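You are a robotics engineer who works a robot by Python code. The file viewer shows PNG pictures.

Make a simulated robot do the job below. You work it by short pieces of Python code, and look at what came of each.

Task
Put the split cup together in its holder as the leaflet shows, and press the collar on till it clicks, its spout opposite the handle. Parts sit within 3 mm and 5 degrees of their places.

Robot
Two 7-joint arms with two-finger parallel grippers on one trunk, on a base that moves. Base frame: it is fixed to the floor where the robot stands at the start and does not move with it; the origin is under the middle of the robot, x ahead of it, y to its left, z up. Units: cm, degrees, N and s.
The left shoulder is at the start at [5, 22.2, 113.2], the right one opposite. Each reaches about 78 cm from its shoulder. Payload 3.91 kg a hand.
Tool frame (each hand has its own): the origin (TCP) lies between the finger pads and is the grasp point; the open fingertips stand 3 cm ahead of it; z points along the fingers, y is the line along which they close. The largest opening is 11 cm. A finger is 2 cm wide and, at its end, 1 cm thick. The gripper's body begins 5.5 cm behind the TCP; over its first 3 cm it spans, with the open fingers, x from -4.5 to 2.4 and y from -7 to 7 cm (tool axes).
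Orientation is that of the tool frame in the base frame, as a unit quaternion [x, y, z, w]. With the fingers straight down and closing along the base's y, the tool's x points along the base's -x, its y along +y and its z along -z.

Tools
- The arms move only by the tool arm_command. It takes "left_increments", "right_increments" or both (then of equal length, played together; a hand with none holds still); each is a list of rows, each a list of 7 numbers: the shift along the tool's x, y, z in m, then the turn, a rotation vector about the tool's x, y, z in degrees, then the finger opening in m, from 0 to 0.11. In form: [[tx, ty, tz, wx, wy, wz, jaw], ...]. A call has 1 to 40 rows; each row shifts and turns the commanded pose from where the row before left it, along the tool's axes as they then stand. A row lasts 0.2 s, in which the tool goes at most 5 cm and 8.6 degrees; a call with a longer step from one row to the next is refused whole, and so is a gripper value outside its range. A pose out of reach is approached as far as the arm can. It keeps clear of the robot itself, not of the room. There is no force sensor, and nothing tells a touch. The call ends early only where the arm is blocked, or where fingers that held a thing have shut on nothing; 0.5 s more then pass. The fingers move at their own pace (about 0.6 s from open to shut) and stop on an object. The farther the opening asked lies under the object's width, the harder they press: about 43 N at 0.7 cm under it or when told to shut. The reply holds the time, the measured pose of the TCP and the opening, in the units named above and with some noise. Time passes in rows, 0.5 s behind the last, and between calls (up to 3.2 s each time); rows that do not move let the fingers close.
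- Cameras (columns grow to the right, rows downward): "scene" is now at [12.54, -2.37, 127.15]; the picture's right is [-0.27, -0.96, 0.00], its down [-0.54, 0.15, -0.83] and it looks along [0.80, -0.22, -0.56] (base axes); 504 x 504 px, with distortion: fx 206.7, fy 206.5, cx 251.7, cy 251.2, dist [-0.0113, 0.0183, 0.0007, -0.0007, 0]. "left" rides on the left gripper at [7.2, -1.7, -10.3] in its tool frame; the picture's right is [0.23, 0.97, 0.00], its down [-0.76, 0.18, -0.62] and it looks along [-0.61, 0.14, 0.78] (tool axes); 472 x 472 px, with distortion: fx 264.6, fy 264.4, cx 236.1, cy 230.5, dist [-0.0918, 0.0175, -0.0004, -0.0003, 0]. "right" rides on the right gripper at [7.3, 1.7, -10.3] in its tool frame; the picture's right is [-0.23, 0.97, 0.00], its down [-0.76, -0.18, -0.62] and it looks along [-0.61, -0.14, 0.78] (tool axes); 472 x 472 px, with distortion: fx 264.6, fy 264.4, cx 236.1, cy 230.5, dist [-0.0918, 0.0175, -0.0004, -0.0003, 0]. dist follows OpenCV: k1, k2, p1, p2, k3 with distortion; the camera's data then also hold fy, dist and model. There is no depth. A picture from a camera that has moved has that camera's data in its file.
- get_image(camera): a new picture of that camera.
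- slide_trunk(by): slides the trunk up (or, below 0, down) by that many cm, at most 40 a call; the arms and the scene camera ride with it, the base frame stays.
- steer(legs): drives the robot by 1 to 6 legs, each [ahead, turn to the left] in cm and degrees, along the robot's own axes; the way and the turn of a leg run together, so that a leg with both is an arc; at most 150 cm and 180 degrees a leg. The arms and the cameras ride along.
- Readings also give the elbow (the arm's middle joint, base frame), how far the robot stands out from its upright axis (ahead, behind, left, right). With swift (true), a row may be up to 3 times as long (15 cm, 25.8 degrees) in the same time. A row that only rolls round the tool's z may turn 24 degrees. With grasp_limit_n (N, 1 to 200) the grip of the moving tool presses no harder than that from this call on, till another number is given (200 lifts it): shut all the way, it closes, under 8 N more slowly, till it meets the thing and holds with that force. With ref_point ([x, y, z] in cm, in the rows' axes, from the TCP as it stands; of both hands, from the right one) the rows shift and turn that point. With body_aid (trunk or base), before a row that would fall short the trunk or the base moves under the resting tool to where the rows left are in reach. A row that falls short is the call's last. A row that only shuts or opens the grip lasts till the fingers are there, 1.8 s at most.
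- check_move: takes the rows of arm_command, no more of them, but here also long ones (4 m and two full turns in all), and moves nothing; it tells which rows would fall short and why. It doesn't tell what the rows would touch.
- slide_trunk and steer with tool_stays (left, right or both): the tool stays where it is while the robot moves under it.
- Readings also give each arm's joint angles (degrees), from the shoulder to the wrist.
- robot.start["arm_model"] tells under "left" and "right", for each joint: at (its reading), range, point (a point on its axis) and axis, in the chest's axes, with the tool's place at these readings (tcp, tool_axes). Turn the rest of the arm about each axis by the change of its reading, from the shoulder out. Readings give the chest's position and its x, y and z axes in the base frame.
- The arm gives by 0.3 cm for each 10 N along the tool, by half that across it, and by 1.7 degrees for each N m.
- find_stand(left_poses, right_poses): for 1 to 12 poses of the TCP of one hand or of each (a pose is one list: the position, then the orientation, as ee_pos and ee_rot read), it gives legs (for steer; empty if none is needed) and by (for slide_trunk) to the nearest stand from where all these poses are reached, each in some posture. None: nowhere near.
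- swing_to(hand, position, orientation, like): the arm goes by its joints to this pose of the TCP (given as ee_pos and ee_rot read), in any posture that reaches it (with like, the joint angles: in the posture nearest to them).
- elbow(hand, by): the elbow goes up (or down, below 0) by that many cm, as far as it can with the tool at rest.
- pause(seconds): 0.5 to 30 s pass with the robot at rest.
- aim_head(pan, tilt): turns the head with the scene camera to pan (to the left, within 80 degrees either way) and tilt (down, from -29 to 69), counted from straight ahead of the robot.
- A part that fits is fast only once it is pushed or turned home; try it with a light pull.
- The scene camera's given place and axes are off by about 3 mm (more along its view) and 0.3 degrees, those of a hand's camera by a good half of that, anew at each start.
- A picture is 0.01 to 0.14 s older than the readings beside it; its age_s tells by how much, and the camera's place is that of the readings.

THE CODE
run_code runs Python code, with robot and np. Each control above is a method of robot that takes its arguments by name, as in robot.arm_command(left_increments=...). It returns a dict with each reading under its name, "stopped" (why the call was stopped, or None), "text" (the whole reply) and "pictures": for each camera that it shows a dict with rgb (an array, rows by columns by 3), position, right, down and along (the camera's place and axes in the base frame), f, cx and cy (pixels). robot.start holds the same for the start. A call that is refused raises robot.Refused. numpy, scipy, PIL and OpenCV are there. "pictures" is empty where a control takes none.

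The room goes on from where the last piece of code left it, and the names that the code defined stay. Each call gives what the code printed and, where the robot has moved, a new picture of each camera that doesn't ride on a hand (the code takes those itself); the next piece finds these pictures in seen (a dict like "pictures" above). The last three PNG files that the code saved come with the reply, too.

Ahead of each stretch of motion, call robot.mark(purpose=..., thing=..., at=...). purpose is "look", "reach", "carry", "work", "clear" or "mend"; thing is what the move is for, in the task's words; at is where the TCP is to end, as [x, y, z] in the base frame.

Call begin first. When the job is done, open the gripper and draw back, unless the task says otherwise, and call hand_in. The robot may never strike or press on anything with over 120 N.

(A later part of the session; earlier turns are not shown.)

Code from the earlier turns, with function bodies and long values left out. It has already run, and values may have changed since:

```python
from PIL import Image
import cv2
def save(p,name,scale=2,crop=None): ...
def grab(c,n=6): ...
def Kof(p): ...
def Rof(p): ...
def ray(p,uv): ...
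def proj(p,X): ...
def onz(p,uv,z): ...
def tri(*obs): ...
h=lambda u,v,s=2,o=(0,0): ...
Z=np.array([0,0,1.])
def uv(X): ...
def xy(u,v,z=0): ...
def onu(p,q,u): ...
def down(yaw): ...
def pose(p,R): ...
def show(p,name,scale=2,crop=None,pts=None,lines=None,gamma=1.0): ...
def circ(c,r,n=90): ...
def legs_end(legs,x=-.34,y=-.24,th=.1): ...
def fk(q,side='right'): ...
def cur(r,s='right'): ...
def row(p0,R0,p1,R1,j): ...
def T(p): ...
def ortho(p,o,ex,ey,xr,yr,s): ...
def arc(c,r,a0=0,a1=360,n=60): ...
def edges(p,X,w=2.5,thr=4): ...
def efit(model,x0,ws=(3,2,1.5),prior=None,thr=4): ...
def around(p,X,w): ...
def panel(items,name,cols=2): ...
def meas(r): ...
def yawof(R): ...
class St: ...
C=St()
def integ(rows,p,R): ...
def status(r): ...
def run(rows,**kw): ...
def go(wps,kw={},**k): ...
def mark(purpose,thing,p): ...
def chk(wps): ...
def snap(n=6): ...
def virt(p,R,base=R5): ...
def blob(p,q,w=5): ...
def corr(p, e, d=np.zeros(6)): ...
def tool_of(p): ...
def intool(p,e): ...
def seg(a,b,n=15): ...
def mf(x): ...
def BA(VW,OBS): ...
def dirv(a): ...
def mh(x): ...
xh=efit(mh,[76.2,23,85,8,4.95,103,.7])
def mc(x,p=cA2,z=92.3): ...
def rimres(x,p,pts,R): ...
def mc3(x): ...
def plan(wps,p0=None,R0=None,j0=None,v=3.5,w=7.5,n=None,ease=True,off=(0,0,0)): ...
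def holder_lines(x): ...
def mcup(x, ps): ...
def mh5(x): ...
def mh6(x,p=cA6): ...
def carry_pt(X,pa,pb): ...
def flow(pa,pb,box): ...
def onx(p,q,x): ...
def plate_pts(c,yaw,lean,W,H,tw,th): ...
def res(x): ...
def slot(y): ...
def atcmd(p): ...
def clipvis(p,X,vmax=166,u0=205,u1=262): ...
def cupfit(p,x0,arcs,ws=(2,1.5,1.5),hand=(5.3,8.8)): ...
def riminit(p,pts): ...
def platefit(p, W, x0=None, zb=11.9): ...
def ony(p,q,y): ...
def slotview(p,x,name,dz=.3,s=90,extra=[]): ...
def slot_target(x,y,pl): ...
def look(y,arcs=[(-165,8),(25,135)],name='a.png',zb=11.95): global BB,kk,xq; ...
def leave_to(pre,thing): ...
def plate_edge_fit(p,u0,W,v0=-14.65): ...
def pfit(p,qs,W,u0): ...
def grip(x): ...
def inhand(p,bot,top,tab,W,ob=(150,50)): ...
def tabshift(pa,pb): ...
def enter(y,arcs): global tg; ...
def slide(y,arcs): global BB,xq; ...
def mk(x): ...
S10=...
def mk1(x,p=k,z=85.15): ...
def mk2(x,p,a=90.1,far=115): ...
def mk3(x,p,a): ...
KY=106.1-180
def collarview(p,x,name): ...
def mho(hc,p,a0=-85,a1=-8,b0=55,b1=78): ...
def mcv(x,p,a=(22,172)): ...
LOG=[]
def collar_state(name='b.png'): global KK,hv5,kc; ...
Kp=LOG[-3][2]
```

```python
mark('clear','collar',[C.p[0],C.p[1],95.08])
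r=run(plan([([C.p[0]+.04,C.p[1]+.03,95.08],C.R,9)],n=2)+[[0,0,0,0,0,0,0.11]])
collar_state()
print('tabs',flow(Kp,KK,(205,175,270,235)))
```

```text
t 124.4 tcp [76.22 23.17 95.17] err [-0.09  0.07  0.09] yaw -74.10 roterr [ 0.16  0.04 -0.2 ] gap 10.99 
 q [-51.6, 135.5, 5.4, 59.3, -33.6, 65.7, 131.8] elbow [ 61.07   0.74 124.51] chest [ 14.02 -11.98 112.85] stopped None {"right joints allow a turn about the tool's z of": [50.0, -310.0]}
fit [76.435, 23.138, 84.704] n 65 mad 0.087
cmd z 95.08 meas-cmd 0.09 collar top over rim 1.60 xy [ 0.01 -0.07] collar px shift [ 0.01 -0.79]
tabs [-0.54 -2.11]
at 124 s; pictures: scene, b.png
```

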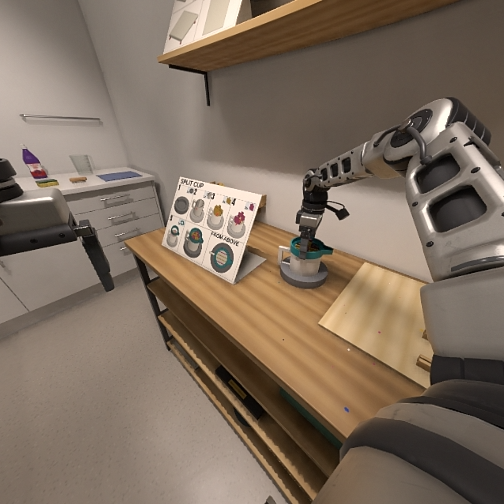

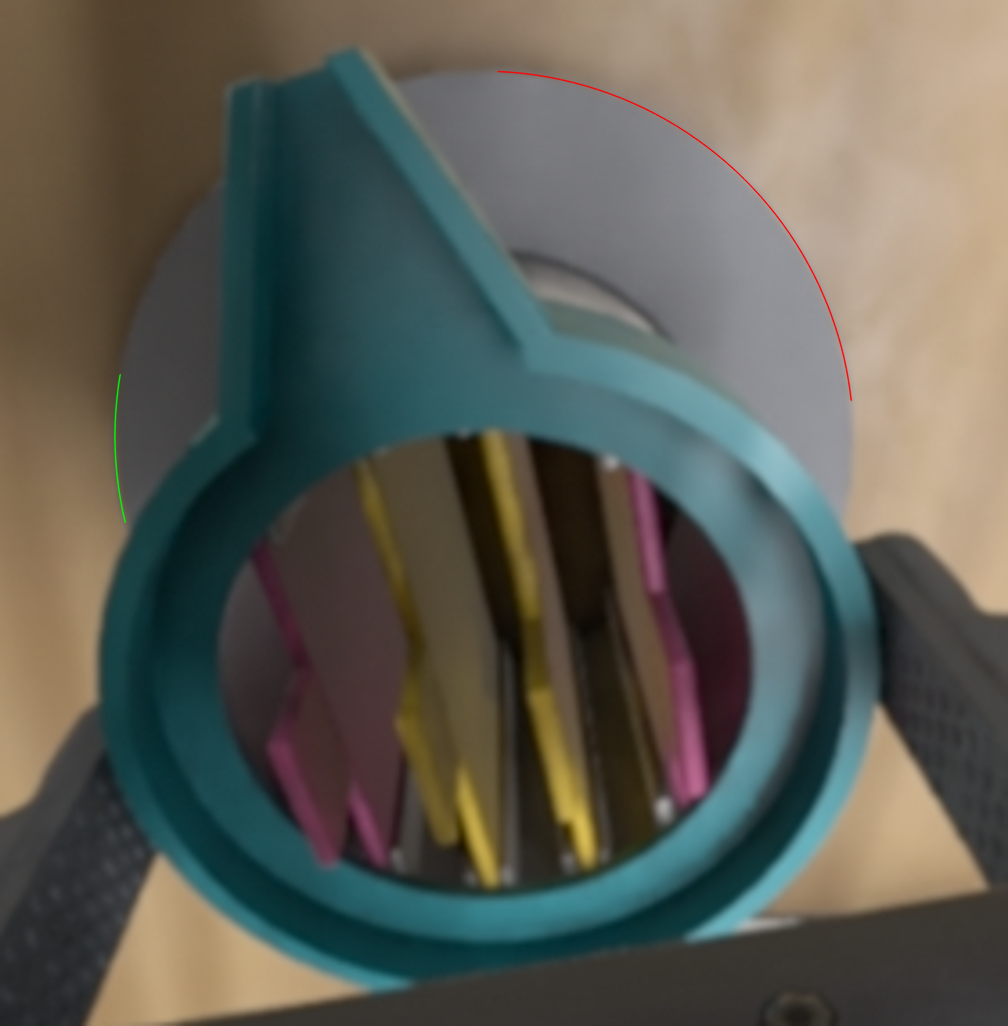

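```python
end=np.array([76.3,20,106]); mark('clear','collar',end)
r=go([(C.p+Z*2.7,C.R,11,.55),(end,C.R,11,2.2)])
F=snap(); k=atcmd(F); SF=T(grab('scene'))
hf=efit(lambda x:[(k,arc(x,8.04,KY-100,KY-15,45)),(k,arc(x,8.04,KY+25,KY+100,40))],[76.4,23.2,84.85],ws=(4,3,1.5))
kf=efit(lambda x:[(k,arc(x,5.39,KY+70,KY+170)),(k,arc(x,5.39,KY+195,KY+290))],[76.35,23.15,94.3],ws=(4,3,1.5)); print('collar top - holder top',kf-hf)
im=ortho(k,kf,dirv(KY-90),dirv(KY),(-8,8),(-9,10),50); cv2.line(im,(400,0),(400,950),(255,0,0),1); Image.fromarray((255*(im/255.)**.75).astype(np.uint8)).save('a.png')
show(k,'c.png',5,(150,40,320,230),gamma=.7)
panel([dict(p=p,scale=7,crop=(265,225,345,300)) for p in (S10,SF)],'b.png')
```

```text
t 127.1 tcp [ 76.4   19.85 106.12] err [ 0.1  -0.15  0.12] yaw -74.01 roterr [ 0.16  0.04 -0.11] gap 10.99 
 q [-33.4, 136.3, -0.9, 62.0, -35.4, 77.7, 131.0] elbow [ 59.61  -3.71 129.84] chest [ 14.04 -11.96 112.84] stopped None {"right joints allow a turn about the tool's z of": [50.0, -310.0]}
fit [76.445, 23.321, 84.646] n 81 mad 0.117
fit [76.455, 23.092, 93.636] n 93 mad 0.441
collar top - holder top [ 0.01 -0.23  8.99]
at 127 s; pictures: scene, a.png, c.png, b.png
```

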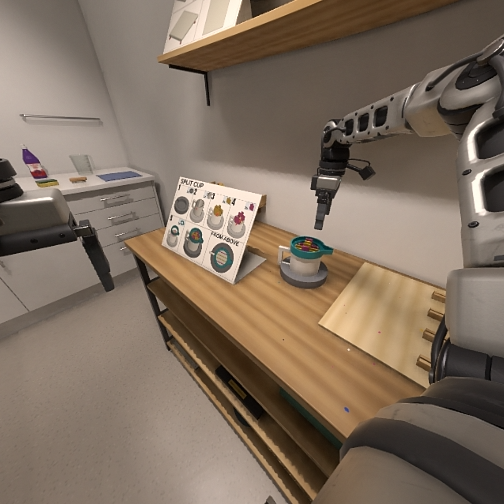

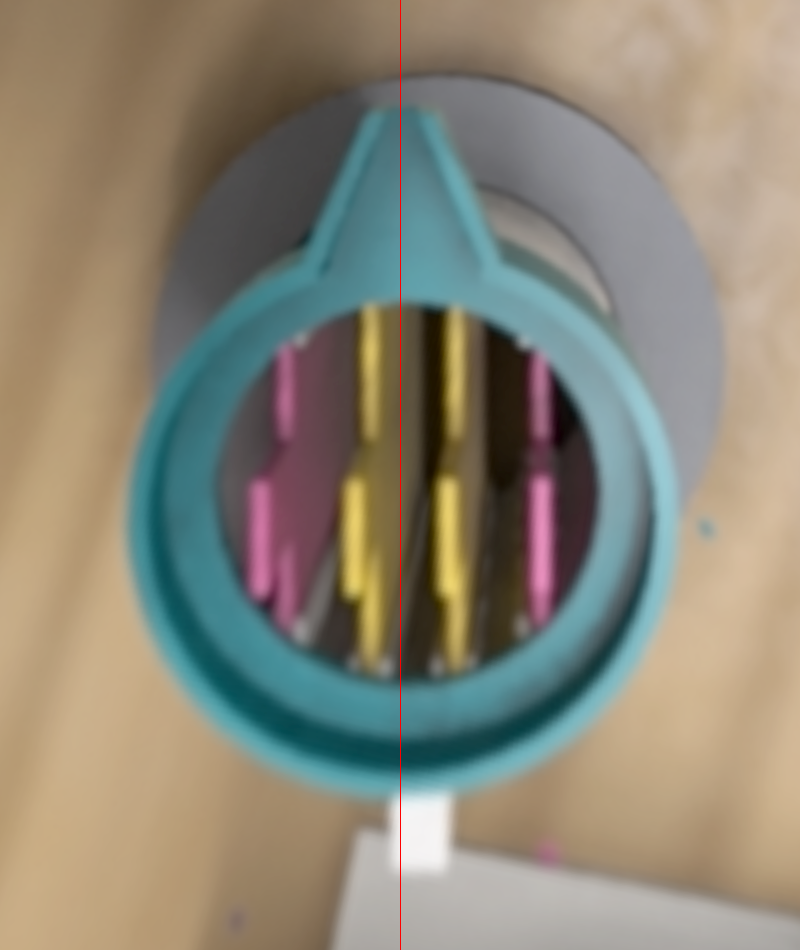

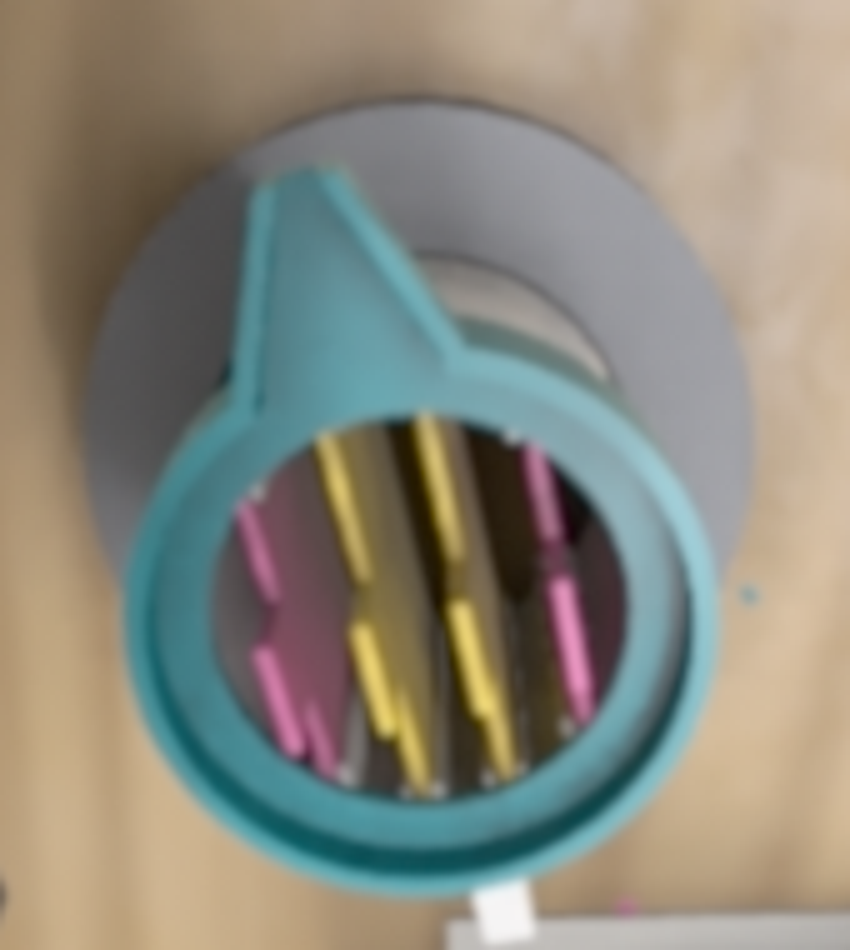

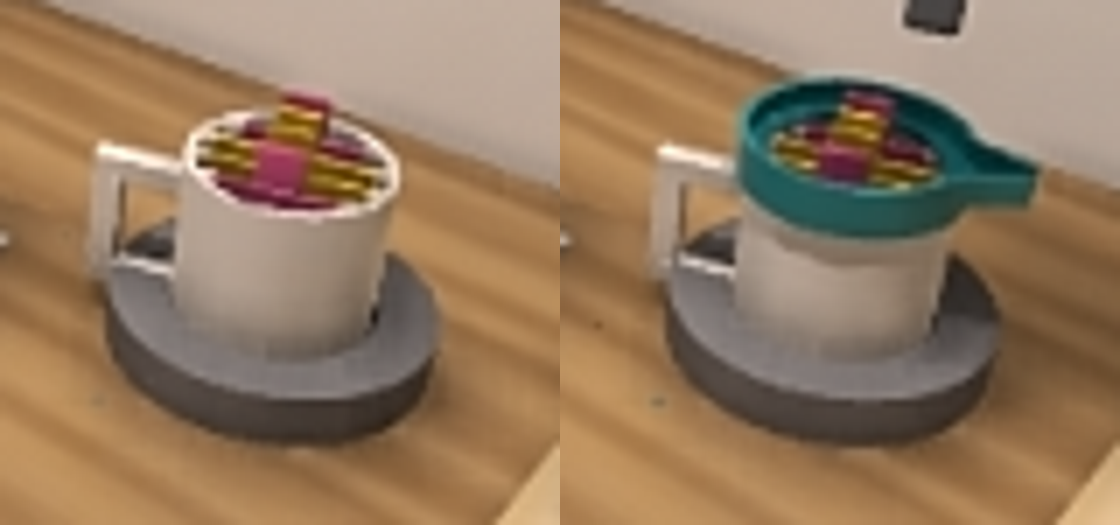

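```python
kf=efit(lambda x:[(k,arc(x,5.39,KY+70,KY+170)),(k,arc(x,5.39,KY+195,KY+290)),(k,arc(x,4.98,KY+100,KY+250)),(k,arc(x-Z*1.265,3.99,KY-80,KY+50))],[76.35,23.2,94.15],ws=(3,2,1.5)); print('collar top - holder top',kf-hf)
tip=onz(k,h(299,178,5,(150,40)),kf[2]); hend=onz(k,h(511,940,5,(150,40)),kf[2]-3.1)
az=lambda d:np.degrees(np.arctan2(d[1],d[0])); print('spout',az(tip-kf),'handle',az(hend-kf),'notch',xh[5])
print('handle shift px',flow(S10,SF,(276,243,288,266)),'holder shift px',flow(S10,SF,(285,278,325,292)))
```

```text
fit [76.303, 23.334, 94.014] n 234 mad 0.216
collar top - holder top [-0.14  0.01  9.37]
spout -74.25184617940151 handle 106.34569427763152 notch 105.70333661537623
handle shift px [0.85 0.35] holder shift px [0.1  0.15]
at 127 s; pictures: none, as the robot has not moved
```

Request:
hand_in()

```text
Handed in.
```

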